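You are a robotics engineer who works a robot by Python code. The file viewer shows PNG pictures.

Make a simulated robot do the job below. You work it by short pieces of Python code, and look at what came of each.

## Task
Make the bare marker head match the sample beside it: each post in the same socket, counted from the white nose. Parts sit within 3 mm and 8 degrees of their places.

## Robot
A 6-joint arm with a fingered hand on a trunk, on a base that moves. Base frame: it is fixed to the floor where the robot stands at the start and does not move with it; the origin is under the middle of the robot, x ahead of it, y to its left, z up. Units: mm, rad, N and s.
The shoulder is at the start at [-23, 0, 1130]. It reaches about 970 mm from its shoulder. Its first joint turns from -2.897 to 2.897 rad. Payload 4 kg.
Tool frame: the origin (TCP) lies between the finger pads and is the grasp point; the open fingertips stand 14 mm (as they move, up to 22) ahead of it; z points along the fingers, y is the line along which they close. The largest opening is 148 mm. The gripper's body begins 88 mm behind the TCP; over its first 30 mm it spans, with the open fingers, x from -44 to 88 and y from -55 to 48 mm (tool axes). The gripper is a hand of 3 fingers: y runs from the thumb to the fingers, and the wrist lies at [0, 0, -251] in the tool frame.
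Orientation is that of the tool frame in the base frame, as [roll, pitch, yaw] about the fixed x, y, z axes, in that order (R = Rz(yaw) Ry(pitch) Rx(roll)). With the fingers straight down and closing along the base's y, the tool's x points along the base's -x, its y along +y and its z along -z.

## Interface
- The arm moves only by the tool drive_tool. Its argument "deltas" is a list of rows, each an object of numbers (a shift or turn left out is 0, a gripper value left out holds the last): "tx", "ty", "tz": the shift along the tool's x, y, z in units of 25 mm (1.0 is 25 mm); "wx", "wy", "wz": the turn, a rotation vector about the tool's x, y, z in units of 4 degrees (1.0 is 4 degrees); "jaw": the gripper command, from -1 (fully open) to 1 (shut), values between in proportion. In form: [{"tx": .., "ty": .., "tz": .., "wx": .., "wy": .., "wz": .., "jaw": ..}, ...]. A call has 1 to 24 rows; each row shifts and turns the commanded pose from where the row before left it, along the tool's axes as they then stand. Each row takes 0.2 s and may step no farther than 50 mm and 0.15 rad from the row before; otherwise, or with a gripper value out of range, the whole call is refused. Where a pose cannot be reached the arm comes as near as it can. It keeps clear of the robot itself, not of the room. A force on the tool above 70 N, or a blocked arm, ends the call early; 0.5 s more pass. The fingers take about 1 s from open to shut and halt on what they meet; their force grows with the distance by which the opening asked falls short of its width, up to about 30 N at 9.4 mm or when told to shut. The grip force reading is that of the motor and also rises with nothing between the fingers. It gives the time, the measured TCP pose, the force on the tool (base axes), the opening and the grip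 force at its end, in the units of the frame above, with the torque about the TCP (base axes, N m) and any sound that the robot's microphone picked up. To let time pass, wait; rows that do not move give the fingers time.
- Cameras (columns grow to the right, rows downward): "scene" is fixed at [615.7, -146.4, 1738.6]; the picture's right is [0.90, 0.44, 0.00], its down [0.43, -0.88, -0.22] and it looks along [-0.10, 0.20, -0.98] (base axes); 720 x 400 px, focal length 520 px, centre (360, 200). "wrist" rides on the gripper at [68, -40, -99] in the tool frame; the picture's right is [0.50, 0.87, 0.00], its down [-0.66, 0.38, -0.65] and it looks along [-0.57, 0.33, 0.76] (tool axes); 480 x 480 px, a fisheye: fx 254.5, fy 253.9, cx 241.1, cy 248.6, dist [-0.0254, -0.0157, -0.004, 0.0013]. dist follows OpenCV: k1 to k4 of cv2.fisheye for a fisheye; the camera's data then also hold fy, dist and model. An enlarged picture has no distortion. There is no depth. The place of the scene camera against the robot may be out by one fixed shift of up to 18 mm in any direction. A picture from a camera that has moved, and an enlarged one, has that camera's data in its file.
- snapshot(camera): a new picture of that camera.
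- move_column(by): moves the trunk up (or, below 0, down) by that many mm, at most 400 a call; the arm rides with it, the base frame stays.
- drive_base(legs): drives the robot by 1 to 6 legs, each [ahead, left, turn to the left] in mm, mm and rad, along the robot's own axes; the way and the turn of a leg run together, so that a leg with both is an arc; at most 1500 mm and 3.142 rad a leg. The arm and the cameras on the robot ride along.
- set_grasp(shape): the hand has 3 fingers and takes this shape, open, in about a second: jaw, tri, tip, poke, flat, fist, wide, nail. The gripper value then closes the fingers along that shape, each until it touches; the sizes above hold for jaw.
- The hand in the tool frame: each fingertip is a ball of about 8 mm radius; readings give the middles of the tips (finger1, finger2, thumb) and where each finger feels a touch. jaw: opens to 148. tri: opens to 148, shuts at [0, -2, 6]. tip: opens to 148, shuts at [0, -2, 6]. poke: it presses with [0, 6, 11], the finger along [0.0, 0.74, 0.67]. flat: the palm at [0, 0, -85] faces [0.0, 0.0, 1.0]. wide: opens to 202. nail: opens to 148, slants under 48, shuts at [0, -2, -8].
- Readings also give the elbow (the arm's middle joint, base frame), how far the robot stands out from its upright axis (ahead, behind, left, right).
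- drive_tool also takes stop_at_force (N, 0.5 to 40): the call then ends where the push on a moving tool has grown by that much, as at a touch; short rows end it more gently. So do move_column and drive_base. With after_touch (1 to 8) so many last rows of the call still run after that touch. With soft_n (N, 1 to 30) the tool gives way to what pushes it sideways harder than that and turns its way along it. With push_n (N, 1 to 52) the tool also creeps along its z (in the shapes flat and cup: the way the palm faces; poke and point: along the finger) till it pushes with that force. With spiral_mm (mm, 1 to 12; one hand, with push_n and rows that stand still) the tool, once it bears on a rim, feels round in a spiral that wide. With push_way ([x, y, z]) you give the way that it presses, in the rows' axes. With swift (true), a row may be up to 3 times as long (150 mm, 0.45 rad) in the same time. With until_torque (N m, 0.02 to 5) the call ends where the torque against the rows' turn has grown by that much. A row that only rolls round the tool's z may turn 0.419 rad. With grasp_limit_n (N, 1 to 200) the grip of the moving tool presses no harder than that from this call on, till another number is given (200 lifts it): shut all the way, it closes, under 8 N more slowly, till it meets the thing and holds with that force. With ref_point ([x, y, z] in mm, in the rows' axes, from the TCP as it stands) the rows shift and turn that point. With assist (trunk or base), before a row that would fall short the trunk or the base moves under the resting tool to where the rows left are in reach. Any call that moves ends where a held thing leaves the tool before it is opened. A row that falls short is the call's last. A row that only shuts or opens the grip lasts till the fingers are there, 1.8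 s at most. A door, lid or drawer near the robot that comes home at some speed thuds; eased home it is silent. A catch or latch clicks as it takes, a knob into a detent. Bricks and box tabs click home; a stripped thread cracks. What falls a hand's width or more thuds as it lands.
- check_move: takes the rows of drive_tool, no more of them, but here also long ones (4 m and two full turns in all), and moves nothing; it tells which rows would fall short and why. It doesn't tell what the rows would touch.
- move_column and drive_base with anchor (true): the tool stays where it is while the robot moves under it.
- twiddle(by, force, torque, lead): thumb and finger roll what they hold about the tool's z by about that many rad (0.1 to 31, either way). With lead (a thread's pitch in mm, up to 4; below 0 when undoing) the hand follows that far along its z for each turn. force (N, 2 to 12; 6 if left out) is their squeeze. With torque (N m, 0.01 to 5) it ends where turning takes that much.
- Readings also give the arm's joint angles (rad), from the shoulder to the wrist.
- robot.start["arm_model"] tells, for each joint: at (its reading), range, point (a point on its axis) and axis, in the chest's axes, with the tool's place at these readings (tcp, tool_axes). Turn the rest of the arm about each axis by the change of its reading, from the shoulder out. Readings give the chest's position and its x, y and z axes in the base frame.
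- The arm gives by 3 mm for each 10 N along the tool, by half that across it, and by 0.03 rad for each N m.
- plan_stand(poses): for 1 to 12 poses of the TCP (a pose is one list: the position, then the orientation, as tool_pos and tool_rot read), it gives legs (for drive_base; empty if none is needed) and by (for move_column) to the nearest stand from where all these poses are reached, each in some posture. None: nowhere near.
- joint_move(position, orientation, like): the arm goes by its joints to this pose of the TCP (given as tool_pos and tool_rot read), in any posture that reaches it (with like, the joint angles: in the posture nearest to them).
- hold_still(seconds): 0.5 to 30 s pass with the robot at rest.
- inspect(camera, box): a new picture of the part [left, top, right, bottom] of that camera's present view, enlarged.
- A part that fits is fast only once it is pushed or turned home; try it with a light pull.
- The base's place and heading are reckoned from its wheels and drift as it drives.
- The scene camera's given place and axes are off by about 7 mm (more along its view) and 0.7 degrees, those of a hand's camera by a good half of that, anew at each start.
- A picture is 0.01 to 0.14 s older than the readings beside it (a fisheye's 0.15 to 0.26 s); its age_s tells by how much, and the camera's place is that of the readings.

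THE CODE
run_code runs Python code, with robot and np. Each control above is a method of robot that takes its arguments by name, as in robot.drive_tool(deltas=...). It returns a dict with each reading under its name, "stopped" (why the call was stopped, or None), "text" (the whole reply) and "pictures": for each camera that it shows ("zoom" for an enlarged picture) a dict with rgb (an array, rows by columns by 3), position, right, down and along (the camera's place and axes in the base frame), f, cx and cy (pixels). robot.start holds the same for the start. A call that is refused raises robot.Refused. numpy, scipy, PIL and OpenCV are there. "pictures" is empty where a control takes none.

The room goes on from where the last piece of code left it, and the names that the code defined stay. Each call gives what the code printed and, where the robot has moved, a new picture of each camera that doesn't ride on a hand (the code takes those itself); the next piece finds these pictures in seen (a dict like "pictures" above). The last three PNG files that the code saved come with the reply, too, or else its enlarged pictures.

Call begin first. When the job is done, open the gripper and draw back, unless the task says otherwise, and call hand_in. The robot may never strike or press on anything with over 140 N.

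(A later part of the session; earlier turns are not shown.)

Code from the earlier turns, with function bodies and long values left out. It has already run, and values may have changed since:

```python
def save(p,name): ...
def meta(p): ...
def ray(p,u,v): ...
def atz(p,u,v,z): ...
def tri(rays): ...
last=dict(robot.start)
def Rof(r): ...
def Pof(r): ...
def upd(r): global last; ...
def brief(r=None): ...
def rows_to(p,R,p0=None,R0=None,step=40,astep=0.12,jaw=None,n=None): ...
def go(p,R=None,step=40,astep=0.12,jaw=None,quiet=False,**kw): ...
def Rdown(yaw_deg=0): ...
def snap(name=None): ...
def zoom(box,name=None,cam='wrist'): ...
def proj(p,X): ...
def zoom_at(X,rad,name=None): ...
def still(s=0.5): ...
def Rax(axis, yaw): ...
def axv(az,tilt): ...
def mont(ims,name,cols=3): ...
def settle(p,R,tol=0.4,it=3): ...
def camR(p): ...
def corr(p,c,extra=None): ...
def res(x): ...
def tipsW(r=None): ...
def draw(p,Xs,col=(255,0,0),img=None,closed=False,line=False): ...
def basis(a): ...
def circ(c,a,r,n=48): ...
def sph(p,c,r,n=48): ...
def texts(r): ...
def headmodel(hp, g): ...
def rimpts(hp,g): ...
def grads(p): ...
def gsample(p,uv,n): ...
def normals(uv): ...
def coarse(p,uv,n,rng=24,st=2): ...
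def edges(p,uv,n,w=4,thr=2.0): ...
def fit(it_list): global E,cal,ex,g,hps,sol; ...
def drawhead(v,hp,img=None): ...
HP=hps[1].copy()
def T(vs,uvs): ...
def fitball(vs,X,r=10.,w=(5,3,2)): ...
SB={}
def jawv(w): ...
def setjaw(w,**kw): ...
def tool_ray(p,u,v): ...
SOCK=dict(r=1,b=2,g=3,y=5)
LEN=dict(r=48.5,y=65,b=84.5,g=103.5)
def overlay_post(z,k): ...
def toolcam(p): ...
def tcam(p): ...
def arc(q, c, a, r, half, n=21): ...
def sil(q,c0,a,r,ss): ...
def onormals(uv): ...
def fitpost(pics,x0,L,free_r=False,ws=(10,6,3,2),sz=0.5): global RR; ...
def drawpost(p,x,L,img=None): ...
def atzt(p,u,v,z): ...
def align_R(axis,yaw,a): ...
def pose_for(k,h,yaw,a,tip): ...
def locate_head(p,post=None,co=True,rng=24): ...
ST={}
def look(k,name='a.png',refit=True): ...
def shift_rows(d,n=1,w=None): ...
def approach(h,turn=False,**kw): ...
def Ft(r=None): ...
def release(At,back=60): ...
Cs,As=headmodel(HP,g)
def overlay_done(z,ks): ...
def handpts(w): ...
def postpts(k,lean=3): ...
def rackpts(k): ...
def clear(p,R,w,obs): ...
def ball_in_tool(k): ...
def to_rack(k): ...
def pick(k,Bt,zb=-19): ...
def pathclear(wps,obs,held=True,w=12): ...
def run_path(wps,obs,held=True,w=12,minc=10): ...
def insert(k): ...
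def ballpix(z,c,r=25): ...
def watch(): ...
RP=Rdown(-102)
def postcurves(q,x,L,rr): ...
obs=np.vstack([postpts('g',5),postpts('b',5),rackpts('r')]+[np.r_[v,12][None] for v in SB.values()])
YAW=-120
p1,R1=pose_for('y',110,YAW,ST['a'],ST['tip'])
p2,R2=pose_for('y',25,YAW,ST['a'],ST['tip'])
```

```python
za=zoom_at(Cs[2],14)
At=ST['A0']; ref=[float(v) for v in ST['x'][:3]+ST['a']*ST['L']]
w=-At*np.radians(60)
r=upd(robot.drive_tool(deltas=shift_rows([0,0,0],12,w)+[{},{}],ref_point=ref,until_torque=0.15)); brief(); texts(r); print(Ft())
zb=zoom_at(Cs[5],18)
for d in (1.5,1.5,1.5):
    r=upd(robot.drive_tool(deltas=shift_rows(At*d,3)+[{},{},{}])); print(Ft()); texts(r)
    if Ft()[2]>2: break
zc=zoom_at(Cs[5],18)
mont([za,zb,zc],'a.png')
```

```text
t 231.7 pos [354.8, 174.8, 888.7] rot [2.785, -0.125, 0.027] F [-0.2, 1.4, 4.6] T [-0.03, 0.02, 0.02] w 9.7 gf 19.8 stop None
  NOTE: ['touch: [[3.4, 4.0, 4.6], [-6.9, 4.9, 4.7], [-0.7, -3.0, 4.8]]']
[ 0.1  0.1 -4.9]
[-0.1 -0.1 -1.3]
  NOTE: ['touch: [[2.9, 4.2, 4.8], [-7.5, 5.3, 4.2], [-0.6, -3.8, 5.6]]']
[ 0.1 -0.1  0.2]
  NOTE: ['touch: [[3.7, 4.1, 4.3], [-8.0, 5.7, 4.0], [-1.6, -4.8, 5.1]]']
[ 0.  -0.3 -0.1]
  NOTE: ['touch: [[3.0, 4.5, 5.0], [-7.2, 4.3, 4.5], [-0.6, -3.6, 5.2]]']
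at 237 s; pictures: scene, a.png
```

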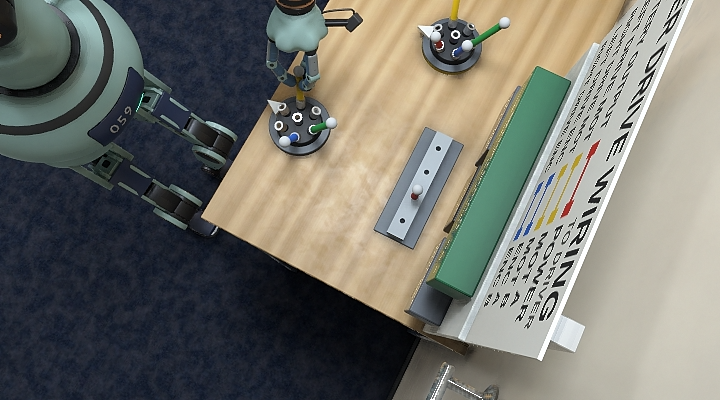

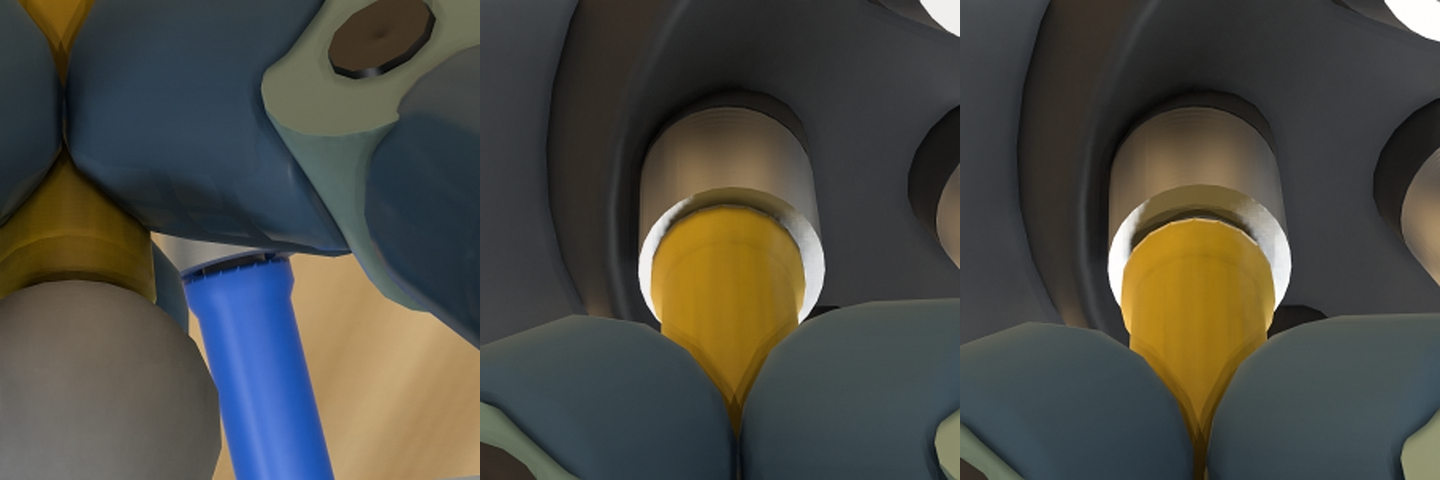

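```python
At=Rof(last).T@As[5]
r=upd(robot.drive_tool(deltas=shift_rows(-At*5,6)+[{},{},{}],stop_at_force=5)); brief(); print(Ft())
za=zoom_at(Cs[5],18)
r=upd(robot.drive_tool(deltas=[{'jaw':jawv(16)},{},{'jaw':jawv(38)},{},{}])); brief(); texts(r)
still(); zb=zoom_at(Cs[5]+As[5]*45,45)
r=upd(robot.drive_tool(deltas=shift_rows(At*60,7)+[{}],stop_at_force=3)); brief(); texts(r); still()
zc=zoom_at(HP[:3]+[10,0,35],90); mont([za,zb,overlay_done(zc,'gby')],'a.png')
zq=zoom([250,60,380,175],'b.png','scene')
```

```text
t 238.7 pos [353.5, 175.2, 888.4] rot [2.785, -0.125, 0.025] F [0.6, 0.6, 0.3] T [0.05, -0.04, -0.01] w 9.2 gf 20.2 stop stopped in row 7: the force on the tool changed by as much as was asked; the commanded pose now lies on the row's line, as far along as the tool got
[ 0.6 -0.5 -0.4]
t 240.6 pos [353.5, 175.1, 888.3] rot [2.785, -0.125, 0.025] F [-0.9, -0.1, -0.3] T [-0.01, 0.0, 0.02] w 38.2 gf 0.0 stop None
t 244.1 pos [346.4, 194.6, 946.1] rot [2.785, -0.125, 0.027] F [0.1, -0.5, -0.9] T [-0.02, -0.02, 0.0] w 38.2 gf 0.1 stop None
at 245 s; pictures: scene, a.png, b.png
```

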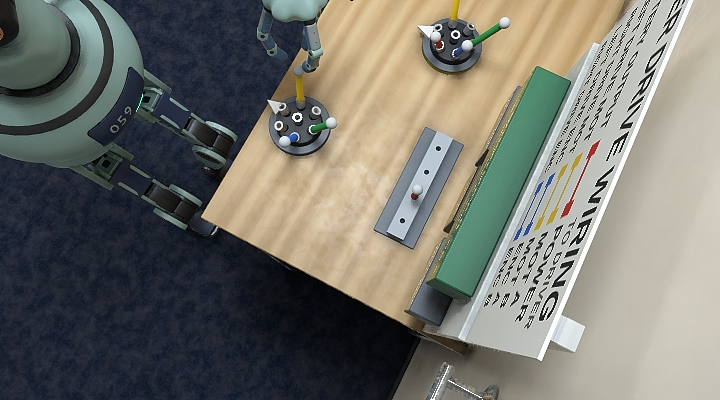

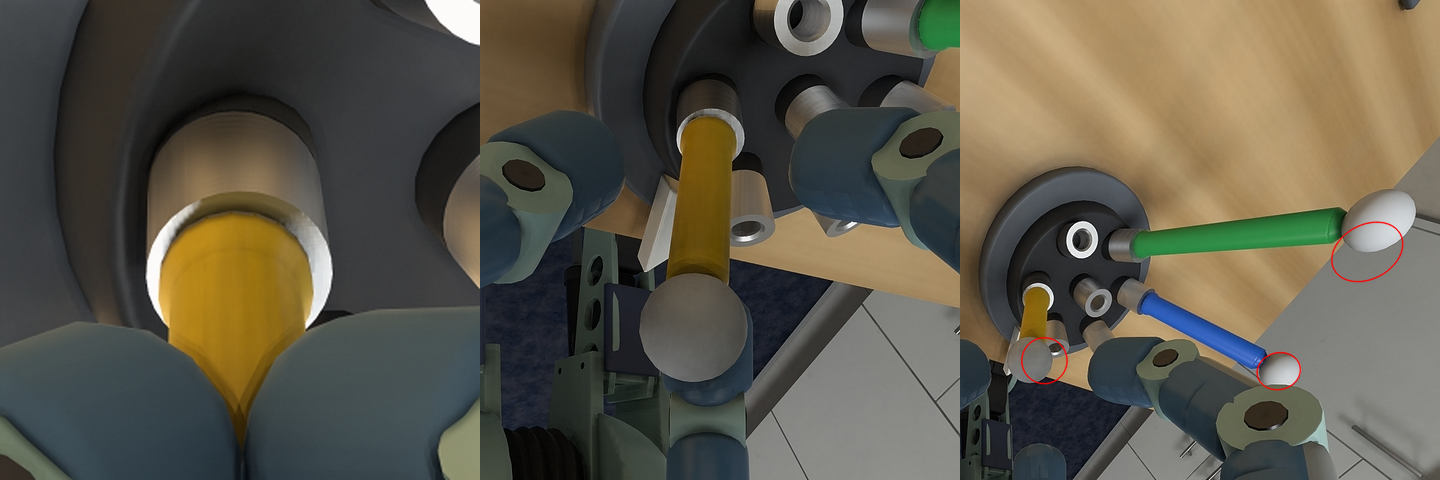

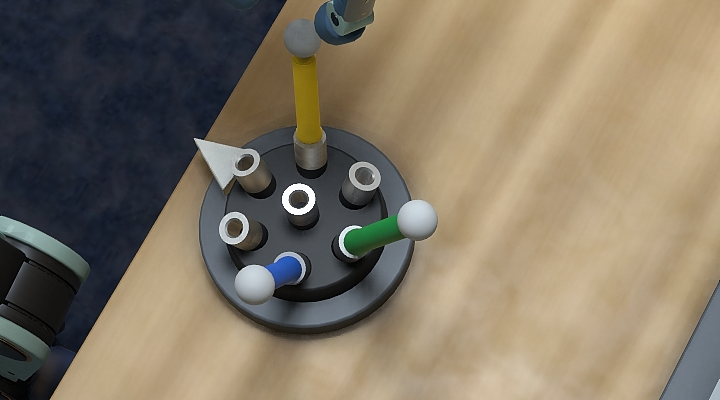

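```python
obs=np.vstack([postpts('g',5),postpts('b',5),postpts('y',5)])
mv=[]
def measure_view():
    still(); z=zoom_at(HP[:3]+[10,-5,45],100); mv.append(z); return z
if run_path([(Pof(last)+[0,10,65],Rof(last)),([385,170,1040],Rdown(-150))],obs,held=False,w=38,minc=6): measure_view()
if run_path([([385,130,1040],Rdown(-60))],obs,held=False,w=38): measure_view()
if run_path([([400,90,1040],Rdown(10))],obs,held=False,w=38): measure_view()
mont([overlay_done(z,'gby') for z in mv],'a.png')
```

```text
clearances [25, 83]
every row is in reach
t 247.6 pos [385.4, 169.8, 1038.1] rot [-3.139, 0.0, 0.529] F [-0.5, -0.5, -1.0] T [0.0, 0.0, 0.02] w 38.2 gf 0.1 stop None
clearances [84]
every row is in reach
t 252.5 pos [383.6, 130.9, 1040.7] rot [-3.135, 0.002, 2.092] F [0.2, 0.1, -0.4] T [-0.02, 0.02, -0.01] w 38.2 gf 0.0 stop None
clearances [79]
every row is in reach
t 256.5 pos [400.9, 88.3, 1039.6] rot [3.137, -0.004, -2.973] F [0.4, -0.1, 0.6] T [-0.02, 0.01, -0.02] w 38.2 gf 0.0 stop None
at 257 s; pictures: scene, a.png
```

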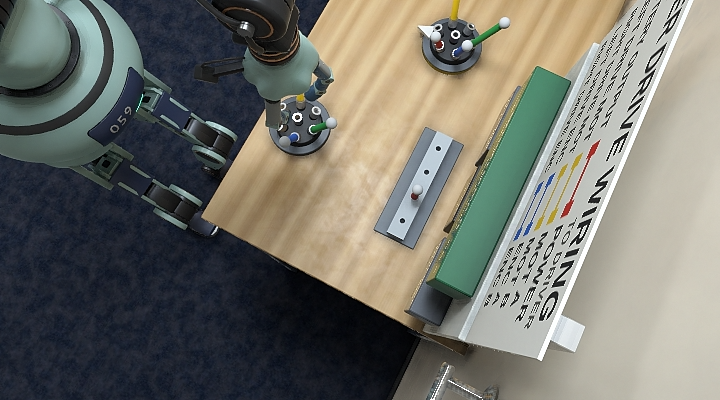

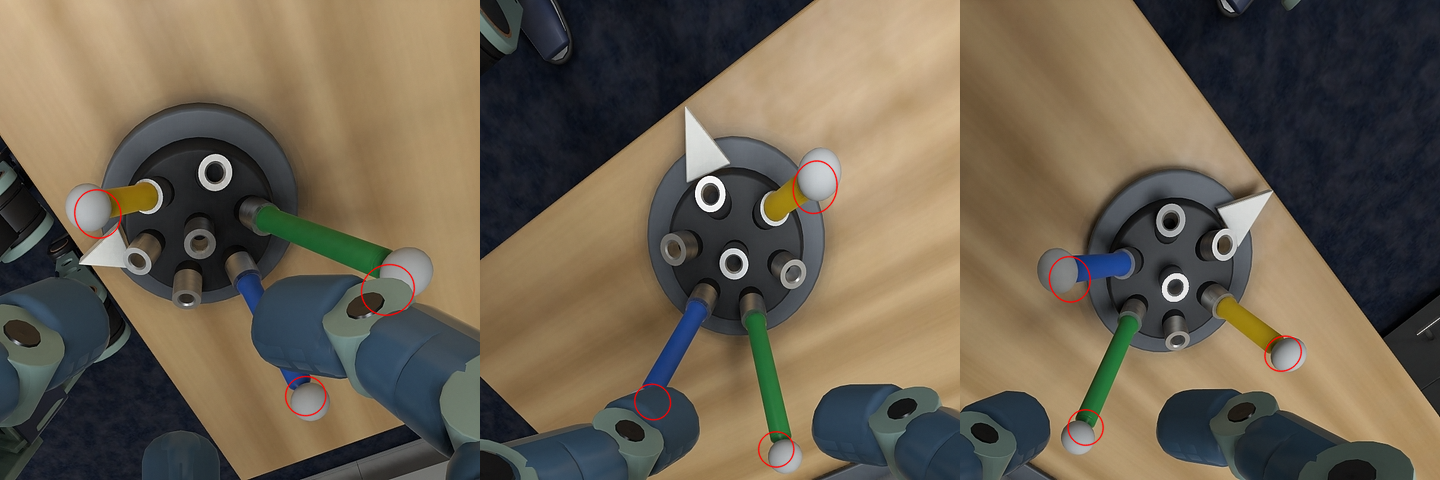

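```python
PB={}
def report(k,b):
    i=SOCK[k]; d=b-Cs[i]; al=d@As[i]; off=d-al*As[i]; az=HP[3]+i*np.pi/3; tang=np.array([-np.sin(az),np.cos(az),0]); out=np.cross(tang,As[i])
    print(k,b.round(1),'len',np.linalg.norm(d).round(1),'out',(off@out).round(1),'side',(off@tang).round(1),'lean deg (pivot 7 mm down)',np.degrees(np.arctan2(np.linalg.norm(off),al+7)).round(1))
for k,vs,px in [('y',[0,1,2],[(88,207),(820,171),(1288,355)]),('g',[0,1,2],[(407,272),(785,456),(1078,437)]),('b',[0,2],[(309,401),(1058,270)])]:
    V=[mv[i] for i in vs]; x,e=T(V,px); b,rm=fitball(V,x,9.4,(3,2)); PB[k]=b[:3]; print(e,b[3].round(2)); report(k,b[:3])
def postpts2(k):
    i=SOCK[k]; return np.array([np.r_[Cs[i]+(PB[k]-Cs[i])*t,6.5] for t in np.linspace(0,0.9,20)]+[np.r_[PB[k],9.5]])
obs=np.vstack([postpts2(j) for j in 'gby'])
print([(yaw,round(min(clear(Cs[1]+As[1]*(LEN['r']-14+h),Rax(As[1],yaw),38,obs) for h in range(0,70,5)))) for yaw in range(-135,-74,10)])
RP=Rdown(-90)
if run_path([([540,88,1010],RP)],obs,held=False,w=38):
    Bt,img,z=to_rack('r'); mont([img,z['full']],'a.png',2); print(last['stands out'])
```

```text
[0.5 1.4 1.1] 9.25
y [346.9 181.1 905.8] len 65.0 out 4.6 side 0.9 lean deg (pivot 7 mm down) 3.7
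[0.2 0.4 0.3] 9.23
g [448.  109.9 940.6] len 103.9 out 8.7 side 3.3 lean deg (pivot 7 mm down) 4.8
[0.3 0.3] 9.3
b [390.9  53.5 924.1] len 85.3 out 6.5 side -1.3 lean deg (pivot 7 mm down) 4.1
[(-135, 10), (-125, 16), (-115, 21), (-105, 25), (-95, 21), (-85, 16), (-75, 9)]
clearances [61]
every row is in reach
t 262.0 pos [540.7, 90.5, 1011.8] rot [3.14, 0.003, 1.581] F [0.0, -0.2, -0.1] T [0.0, -0.03, -0.05] w 38.2 gf 0.0 stop None
t 267.8 pos [617.2, 86.5, 904.0] rot [-3.14, 0.001, 1.564] F [-0.7, -0.3, -0.2] T [-0.01, 0.04, -0.01] w 38.2 gf 0.1 stop None
  err [-1.1 -2.  -1.5] [ 0.09 -0.06  0.39]
ball in tool: by readings [ 1.7  1.2 30.4] by picture [ 3.2  1.3 31.1]
[666.0, 274.0, 348.0, 260.0]
at 268 s; pictures: scene, a.png
```

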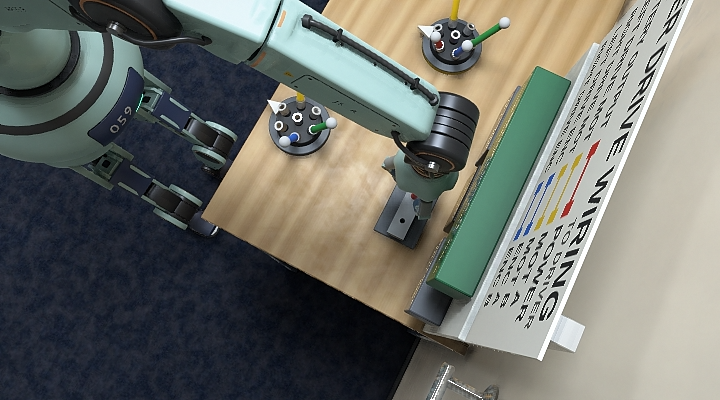

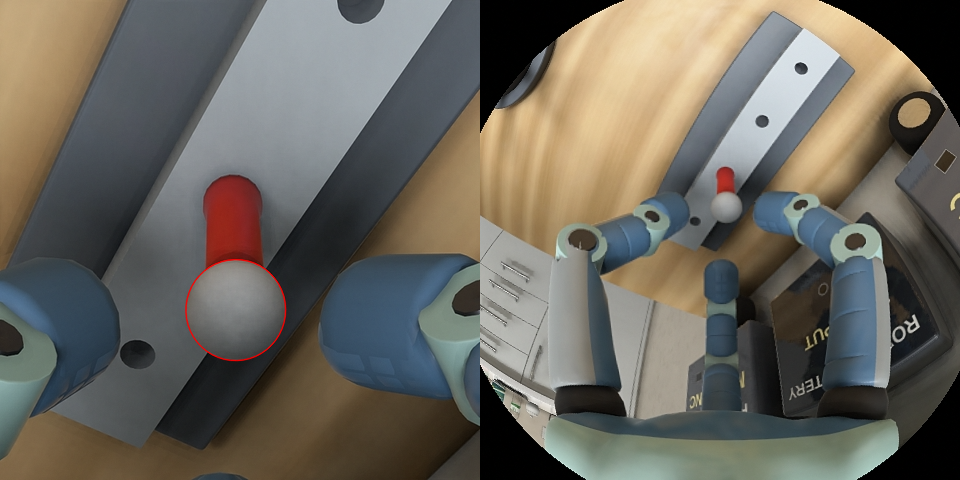

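```python
print(pick('r',Bt-[0.5,-0.2,0],zb=-14))
```

```text
t 270.7 pos [617.1, 88.5, 859.8] rot [-3.14, 0.001, 1.564] F [-0.3, 0.1, -0.3] T [-0.04, -0.01, 0.01] w 38.2 gf 0.0 stop None
ball in tool: by readings [ -0.    1.3 -13.5] by picture [  1.1   0.  -13.4]
t 273.2 pos [616.9, 88.5, 859.9] rot [-3.14, 0.001, 1.564] F [-0.3, -0.3, -0.2] T [-0.02, 0.01, 0.04] w 7.3 gf 5.9 stop None
  NOTE: ['touch: [[5.7, 4.0, 6.6], [-5.4, 3.9, 5.4], [-0.4, -4.2, 6.6]]']
t 274.1 pos [617.0, 88.5, 860.0] rot [-3.14, 0.001, 1.564] F [0.0, 0.3, -0.3] T [-0.02, 0.0, -0.01] w 7.5 gf 8.8 stop None
  NOTE: ['touch: [[6.1, 4.8, 6.3], [-4.9, 3.8, 5.4], [0.9, -4.0, 4.7]]']
t 275.9 pos [618.6, 88.6, 889.2] rot [-3.14, 0.001, 1.564] F [-1.4, 0.5, 0.6] T [0.0, 0.01, 0.0] w 7.9 gf 8.2 stop None
  NOTE: ['touch: [[6.8, 4.0, 5.7], [-5.5, 3.9, 4.6], [1.2, -4.3, 5.0]]']
t 276.7 pos [618.6, 88.6, 889.2] rot [-3.14, 0.001, 1.564] F [0.3, -0.1, -0.5] T [-0.01, 0.0, -0.02] w 8.0 gf 14.0 stop None
  NOTE: ['touch: [[6.4, 4.5, 5.3], [-4.6, 4.2, 5.0], [0.7, -3.2, 5.7]]']
ball [  0.85   1.71 -14.32] tilt deg [-0.83 -0.49] r [ 9.4   6.95  3.97  5.95 14.3 ] tip [-0.06  1.18 48.48] rms 0.65
ball [  0.56   1.89 -14.04] tilt deg [-0.63 -0.56] r [ 9.4   6.95  3.97  5.95 14.3 ] tip [-0.12  1.28 48.76] rms 0.73
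True
at 277 s; pictures: scene, a.png
```

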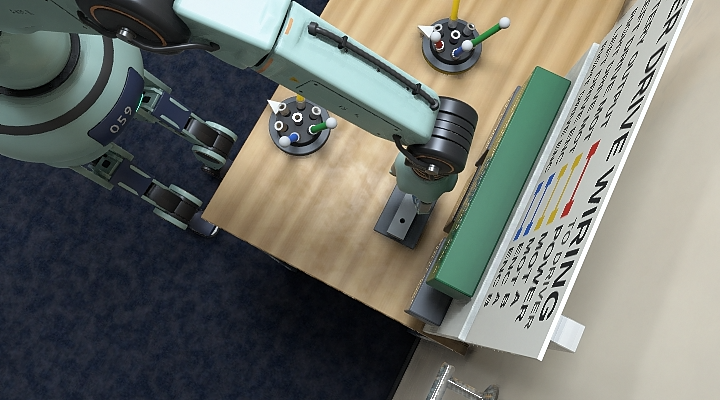

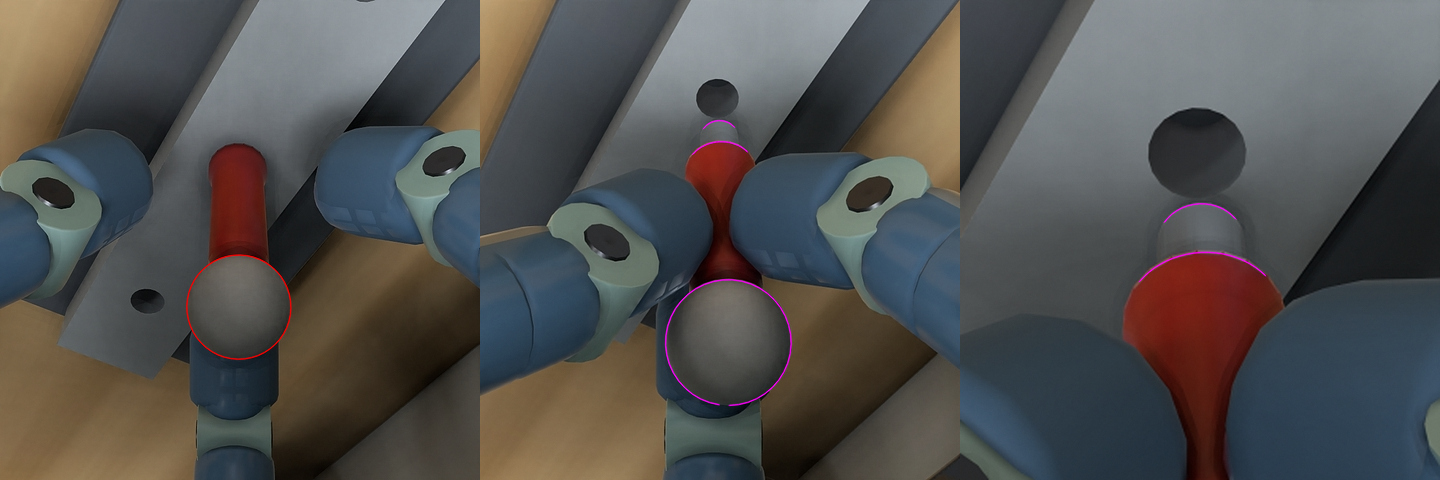

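```python
YAW=-105
p1,R1=pose_for('r',115,YAW,ST['a'],ST['tip']); p2,R2=pose_for('r',25,YAW,ST['a'],ST['tip']); print(p1,p2)
if run_path([([612,88,1000],RP),([430,30,1050],RP),(p1+[5,0,10],R1),(p2,R2)],obs):
    ST['ws']=(8,5,3,2); look('r'); print(last['text'])
```

```text
[306.08639055  51.60581938 999.81941041] [326.30764379  75.02392191 915.30495371]
clearances [105, 70, 43, 31]
every row is in reach
t 283.7 pos [327.6, 74.3, 917.9] rot [2.981, -0.326, 1.332] F [0.0, -0.9, -0.1] T [0.02, 0.03, 0.02] w 8.1 gf 19.4 stop None
ball [  0.56   3.79 -14.13] tilt deg [-0.69 -2.29] r [ 9.4   6.95  3.97  5.95 14.3 ] tip [-0.2   1.28 48.61] rms 0.73
head shift [0.47 1.51 1.72] [ 0.01 -0.05 -0.06] n 379 rms 0.55
height 26.65 tip off axis (tool) [-1.79  1.16 -0.01] turn needed deg [-2.06  0.08 -0.02]
clock: 284.2
tool_pos: [327.3, 74.2, 918.1]
tool_rot: [2.979, -0.326, 1.332]
wrist_force: [-0.2, -0.4, 0.4]
mean force: [-0.14, 0.08, -0.66]
wrist_torque: [-0.02, 0.0, 0.0]
grip_width: 8.2
grip_force: 20.2
shape: jaw
fingertips: [[10.3, 5.8, 4.8], [-9.7, 6.5, 5.0], [0.0, -8.0, 4.0]]
touch: [[6.2, 5.4, 4.7], [-4.5, 5.2, 5.5], [-0.1, -2.7, 5.2]]
joint angles: [-0.023, 0.206, 0.0, 2.524, 1.438, 0.265, -1.114]
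elbow: [135.5, 3.0, 1476.6]
trunk travel left (down, up): [-280.0, 37.0]
robot x, y, heading: [-1.3, 0.2, -0.001]
stands out: [364.0, 274.0, 348.0, 260.0]
chest position: [-52.1, -0.7, 1133.5]
chest axes: [[0.9919, 0.0, -0.1272], [0.0, 1.0, 0.0], [0.1272, 0.0, 0.9919]]
at 284 s; pictures: scene, a.png
```

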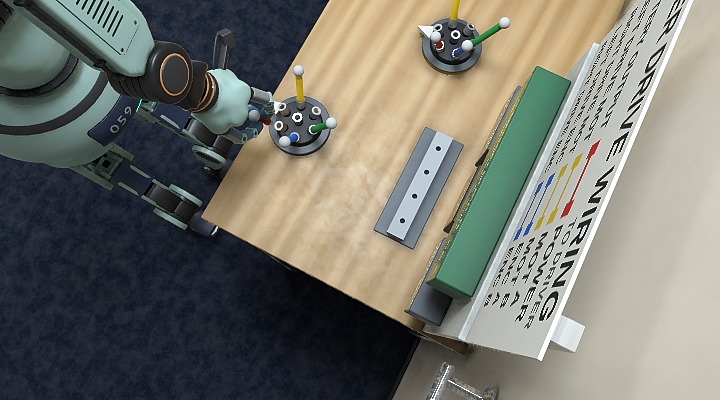

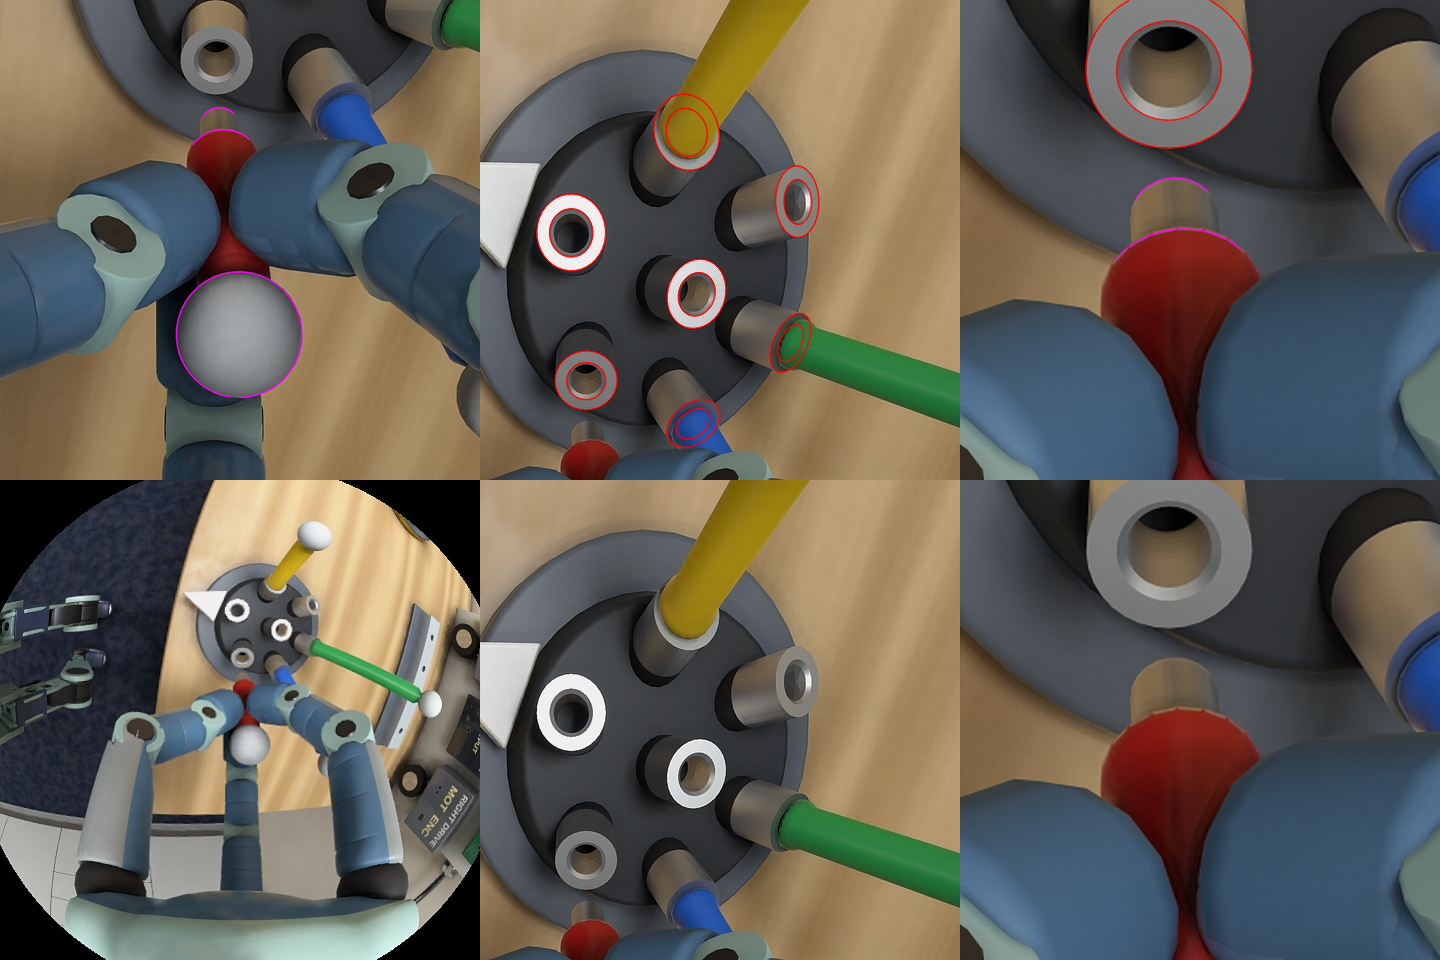

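```python
d=-ST['lat']-ST['At']*(ST['h']+16)
print(robot.check_move(deltas=shift_rows(d,8,ST['ang']))['text'])
approach(6,turn=True); print(last['joint angles']); look('r')
```

```text
every row is in reach
fingertips at the last pose, as now bent (base frame): [[346.0, 97.0, 877.0], [342.0, 78.0, 870.0], [331.0, 91.0, 872.0]]
t 285.6 pos [330.0, 81.8, 897.4] rot [2.942, -0.328, 1.336] F [0.3, -0.4, -0.2] T [0.0, -0.01, 0.0] w 8.1 gf 20.2 stop None
  NOTE: ['touch: [[6.8, 4.6, 5.1], [-5.5, 4.7, 4.9], [-0.4, -3.3, 4.8]]']
[-0.058, 0.271, 0.0, 2.543, 1.929, 0.257, -1.581]
ball [  0.6    3.67 -14.31] tilt deg [-0.62 -2.04] r [ 9.4   6.95  3.97  5.95 14.3 ] tip [-0.08  1.44 48.45] rms 0.76
head shift [0.56 1.64 0.13] [ 0.13 -0.08 -0.01] n 361 rms 0.54
height 6.63 tip off axis (tool) [0.08 0.44 0.02] turn needed deg [ 0.26 -0.    0.  ]
at 286 s; pictures: scene, a.png
```

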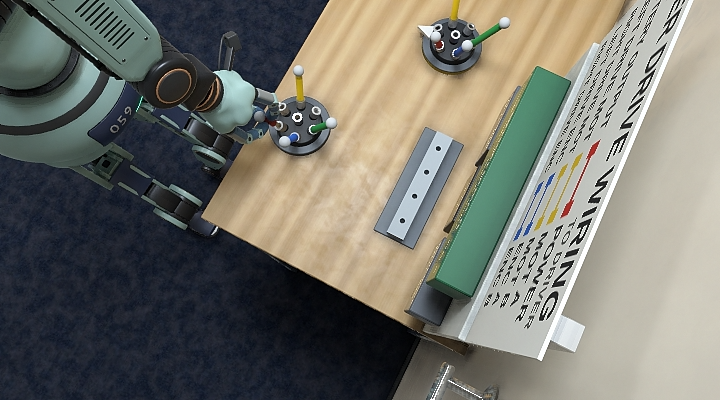

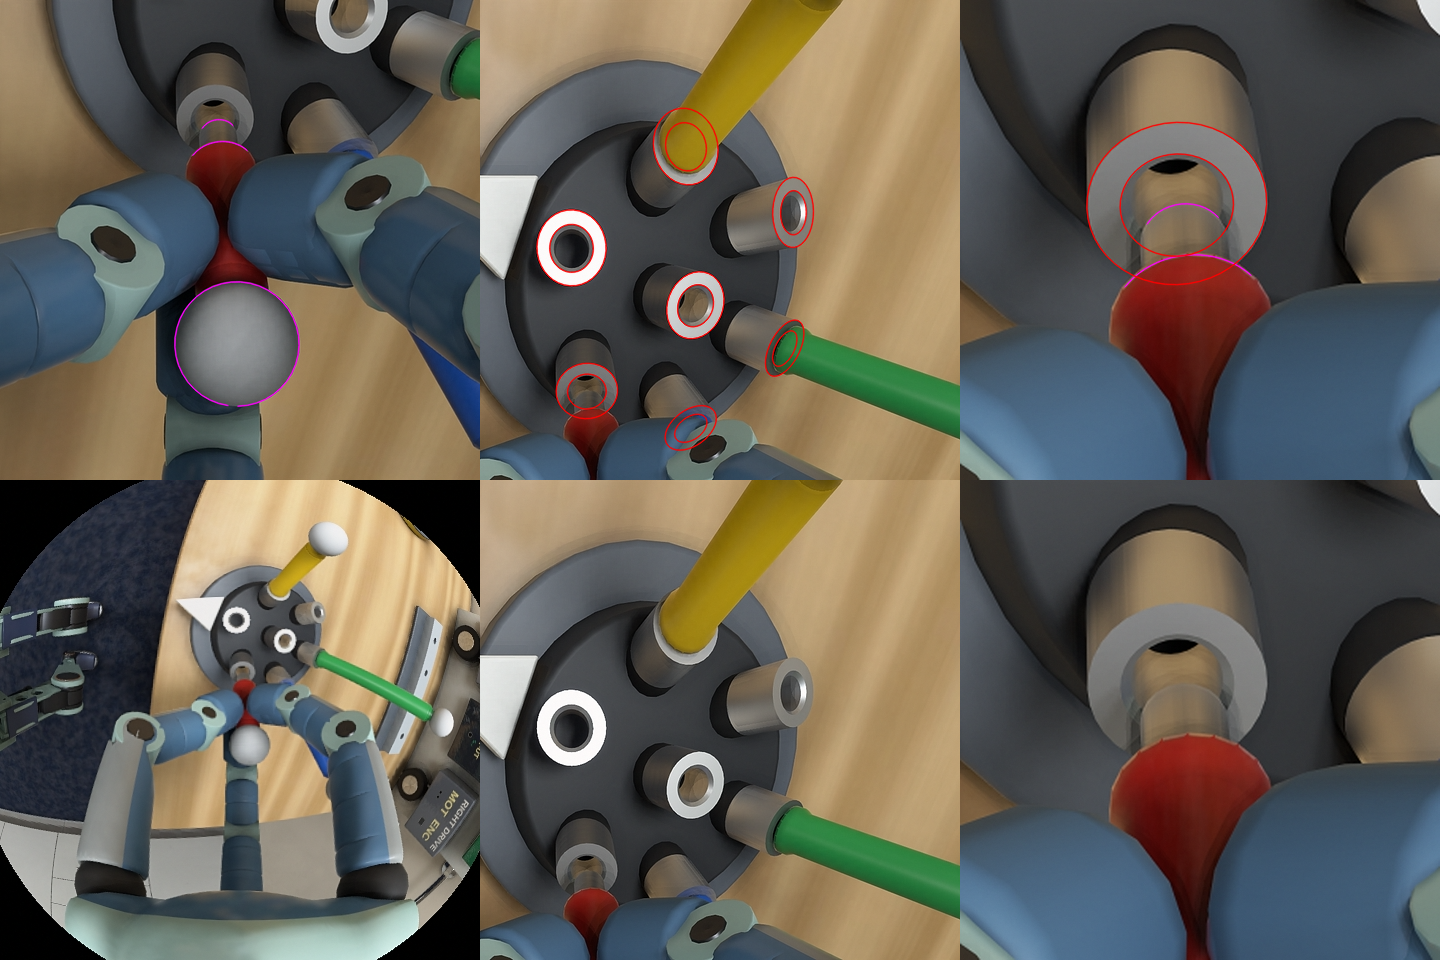

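```python
approach(2); look('r','b.png')
if np.linalg.norm(ST['lat'])<1.0:
    print(insert('r')); print(last['joint angles'])
```

```text
t 286.9 pos [330.7, 83.4, 892.5] rot [2.942, -0.328, 1.336] F [0.2, 0.7, 0.0] T [0.01, 0.0, -0.04] w 8.1 gf 19.7 stop None
  NOTE: ['touch: [[6.2, 4.8, 4.6], [-5.5, 4.6, 5.1], [0.1, -3.3, 5.2]]']
ball [  0.77   3.3  -14.47] tilt deg [-0.78 -1.85] r [ 9.4   6.95  3.97  5.95 14.3 ] tip [-0.09  1.28 48.29] rms 0.73
head shift [0.77 0.92 0.71] [ 0.03 -0.03 -0.03] n 341 rms 0.55
height 0.79 tip off axis (tool) [ 0.39 -0.59 -0.02] turn needed deg [0.47 0.05 0.01]
t 289.8 pos [334.1, 85.1, 886.4] rot [2.944, -0.328, 1.336] F [-0.7, -0.7, -0.2] T [0.0, 0.06, 0.01] w 7.6 gf 20.2 stop None
  NOTE: ['touch: [[6.3, 5.7, 4.6], [-4.8, 4.0, 4.7], [0.1, -3.3, 4.8]]']
[-0.7 -0.2  0.3]
t 292.9 pos [334.5, 88.0, 877.3] rot [2.942, -0.328, 1.336] F [-2.4, -1.5, 3.7] T [-0.01, 0.0, 0.0] w 7.5 gf 20.2 stop None
  NOTE: ['touch: [[5.8, 5.7, 4.8], [-4.7, 4.1, 4.8], [0.4, -3.0, 5.0]]']
head shift [-0.45  1.83 -0.1 ] [ 0.2  -0.1   0.02] n 308 rms 0.56
height -14.77 tip off axis (tool) [0.64 0.91 0.04] turn needed deg [0.46 0.23 0.01]
[-1.5 -0.8 -3.7]
True
[-0.077, 0.346, 0.0, 2.522, 2.136, 0.274, -1.777]
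at 293 s; pictures: scene, b.png, a.png
```

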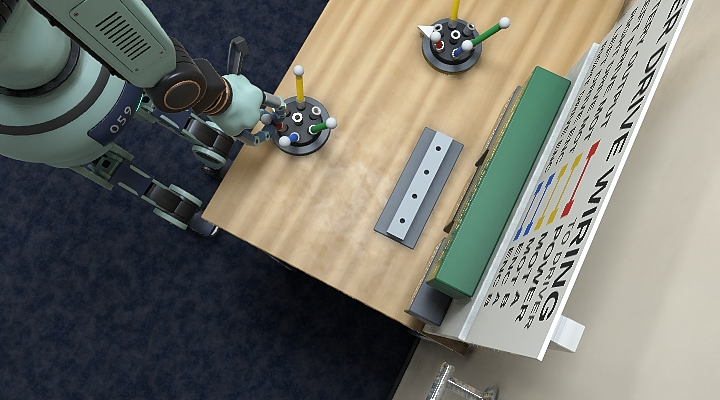

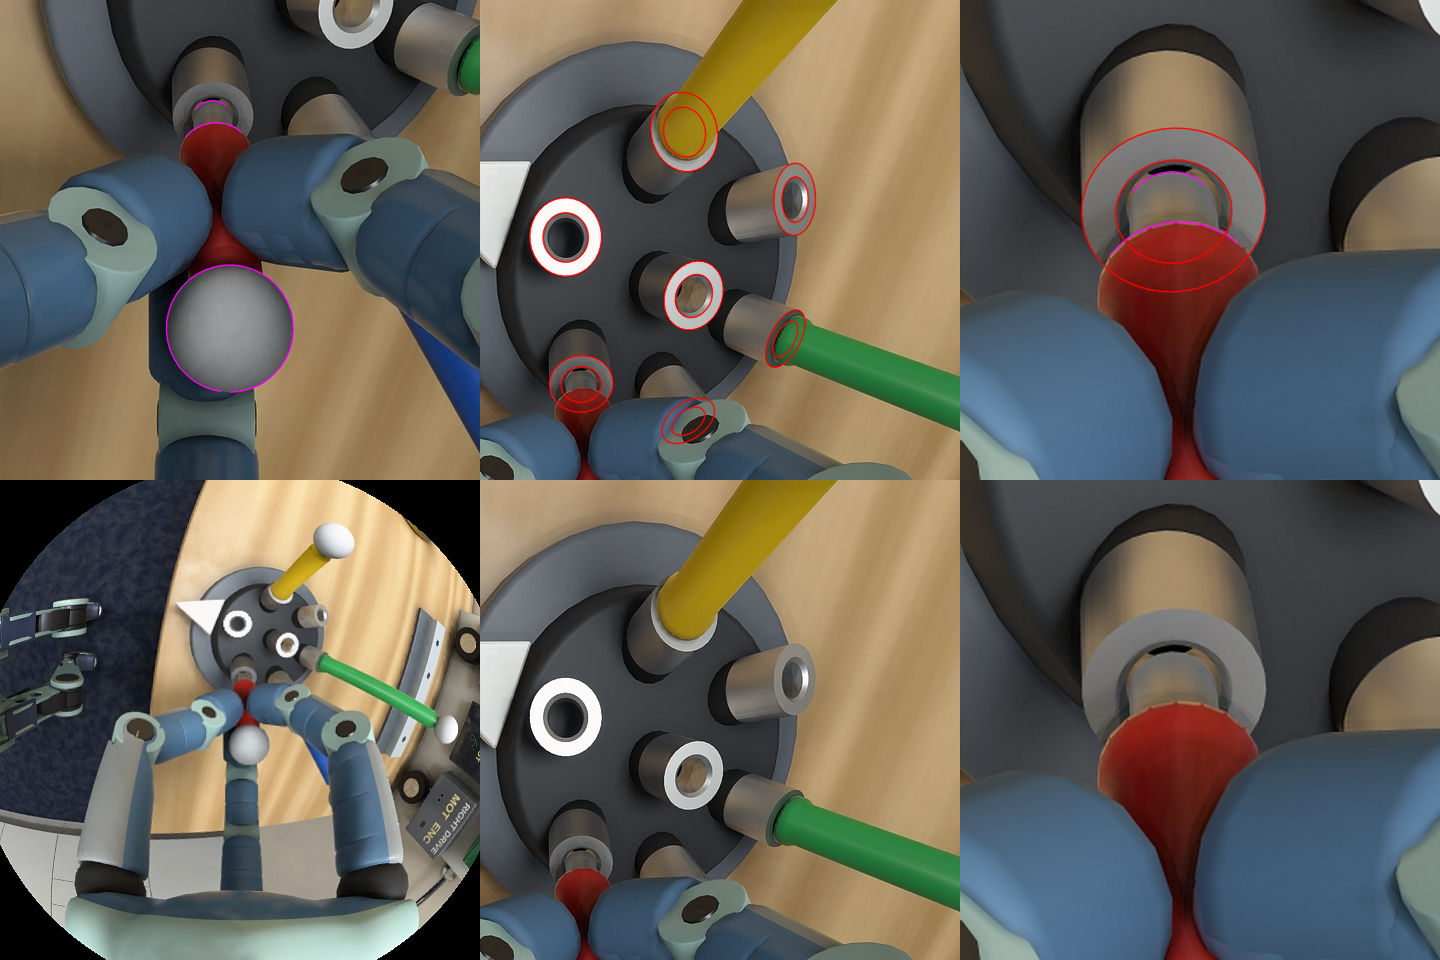

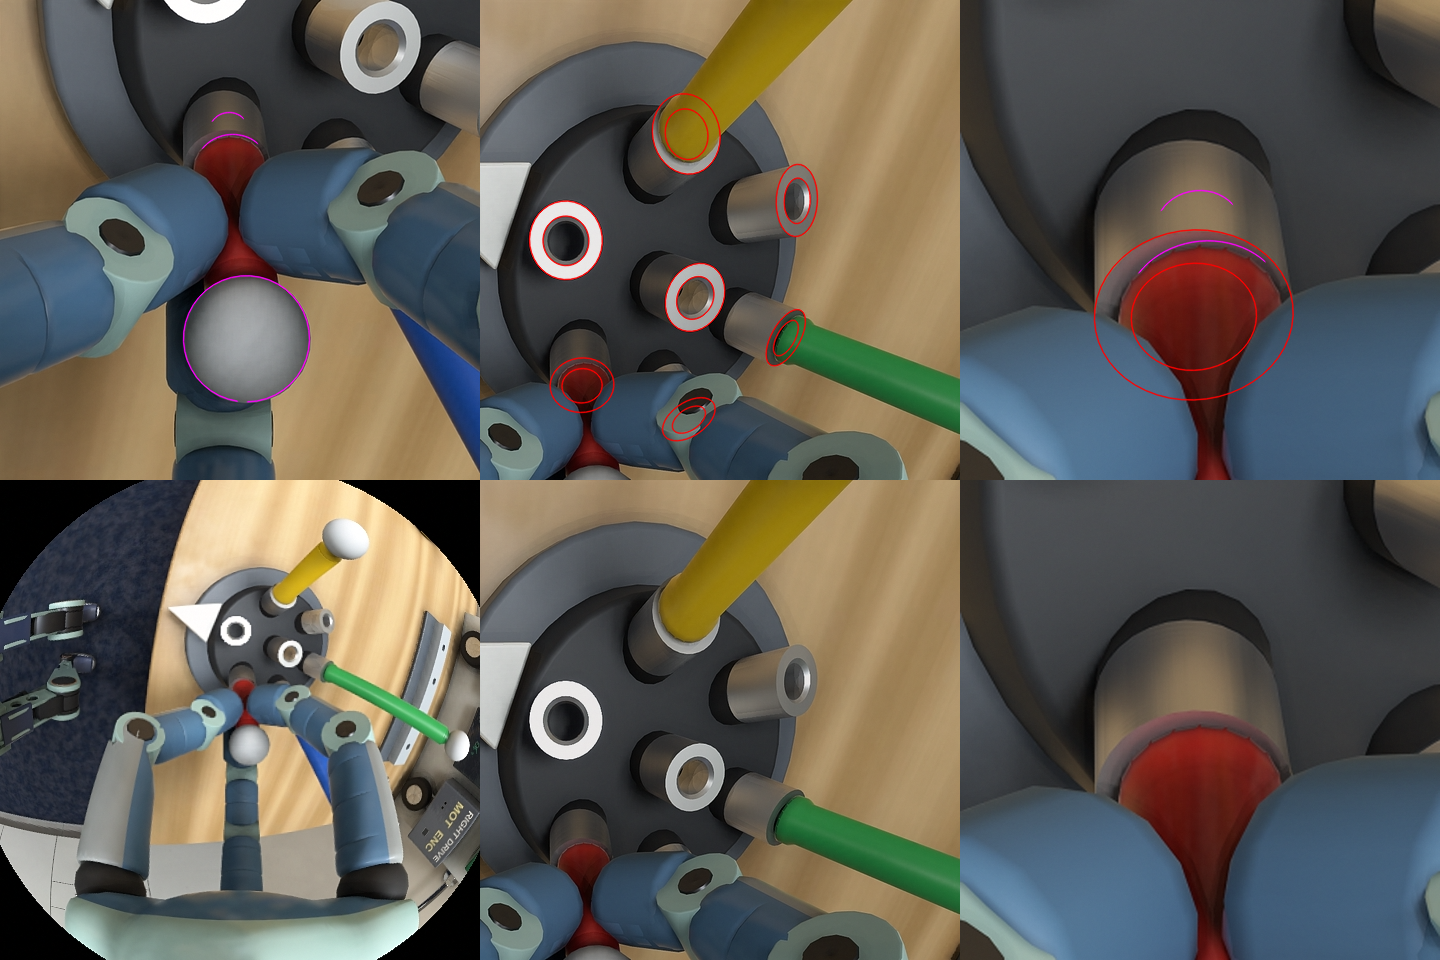

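```python
r=upd(robot.drive_tool(deltas=shift_rows(ST['A0']*1.0,2)+[{}])); print(Ft())
r=upd(robot.drive_tool(deltas=[{'jaw':jawv(16)},{},{'jaw':jawv(38)},{},{}])); brief(); texts(r); still()
za=zoom_at(Cs[1]+As[1]*35,45)
p=Cs[1]+As[1]*(LEN['r']-14+62); R=Rax(axv(np.degrees(HP[3])+60,19),-105)
rows=rows_to(p,R,n=10); c=robot.check_move(deltas=rows)['text']; print(c)
print(pathclear([(p,R)],obs,False,38))
if c.startswith('every'):
    r=upd(robot.drive_tool(deltas=rows+[{}],stop_at_force=3)); brief(); texts(r); still(); print(last['joint angles'])
zc=zoom_at(HP[:3]+[0,0,25],80); mont([za,overlay_done(zc,'gbyr'),zc['full']],'a.png')
```

```text
[-1.1 -1.4 -4.6]
t 296.7 pos [334.5, 88.1, 877.3] rot [2.942, -0.328, 1.336] F [0.2, 0.4, -0.6] T [0.0, 0.01, 0.02] w 37.2 gf 0.0 stop None
every row is in reach
fingertips at the last pose, as now bent (base frame): [[343.0, 89.0, 940.0], [333.0, 44.0, 926.0], [300.0, 78.0, 927.0]]
[27]
t 300.3 pos [323.8, 67.6, 936.5] rot [2.993, -0.295, 1.332] F [0.6, -0.3, 0.0] T [0.01, -0.01, -0.03] w 37.2 gf 0.1 stop None
[-0.026, 0.134, 0.0, 2.51, 1.038, 0.276, -0.705]
at 301 s; pictures: scene, a.png
```

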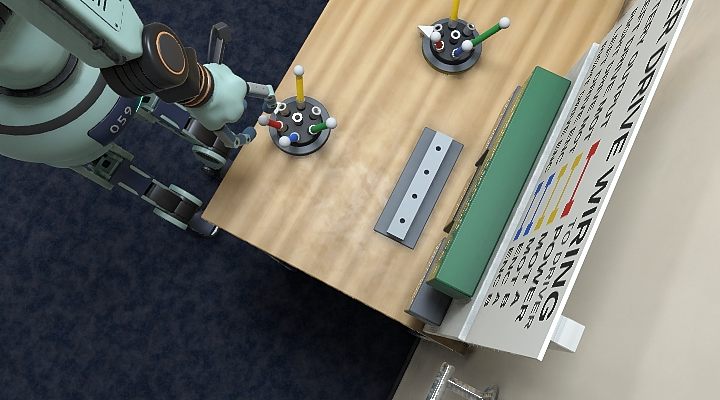

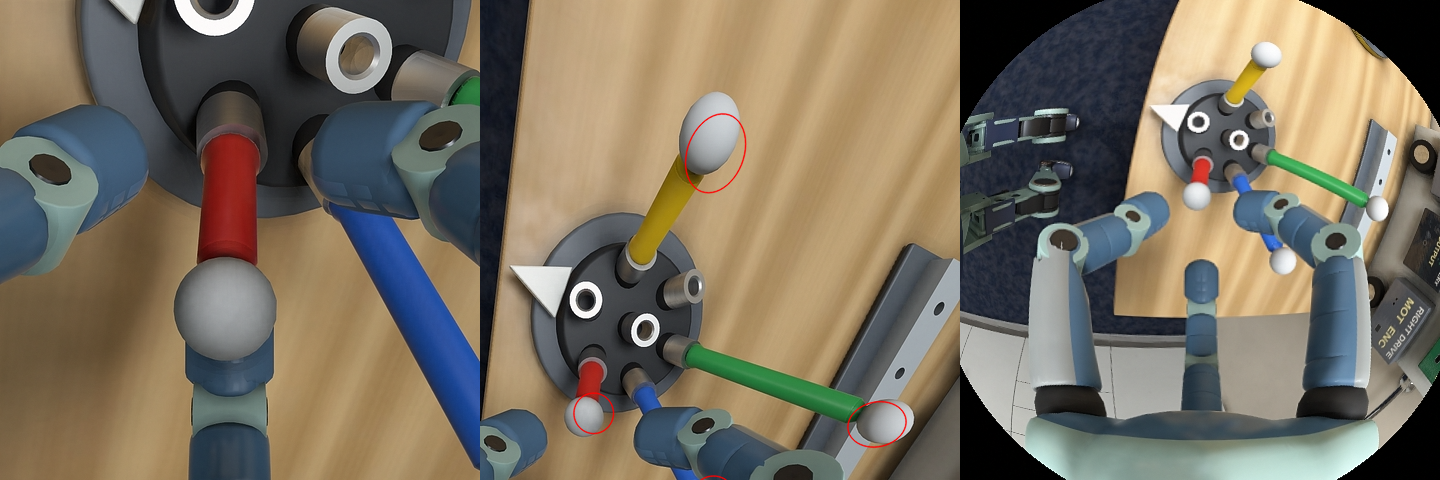

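```python
obs=np.vstack([postpts2(j) for j in 'gby']+[postpts('r',4)])
mv=[]
ok=run_path([([322,60,1000],Rax(axv(229,14),-105)),([370,110,1045],Rdown(-105))],obs,held=False,w=38)
if ok:
    setjaw(148); measure_view()
    for p,yaw in (([380,135,1040],-165),([370,120,1040],-50),([385,100,1040],15)):
        go(p,Rdown(yaw),quiet=True); texts(last); measure_view()
    mont([overlay_done(z,'gbyr') for z in mv],'a.png',2)
```

```text
clearances [30, 73]
every row is in reach
t 303.5 pos [371.9, 109.6, 1044.0] rot [3.138, 0.003, 1.307] F [-0.5, -0.2, 0.3] T [0.02, -0.02, 0.0] w 37.2 gf 0.0 stop None
at 315 s; pictures: scene, a.png
```

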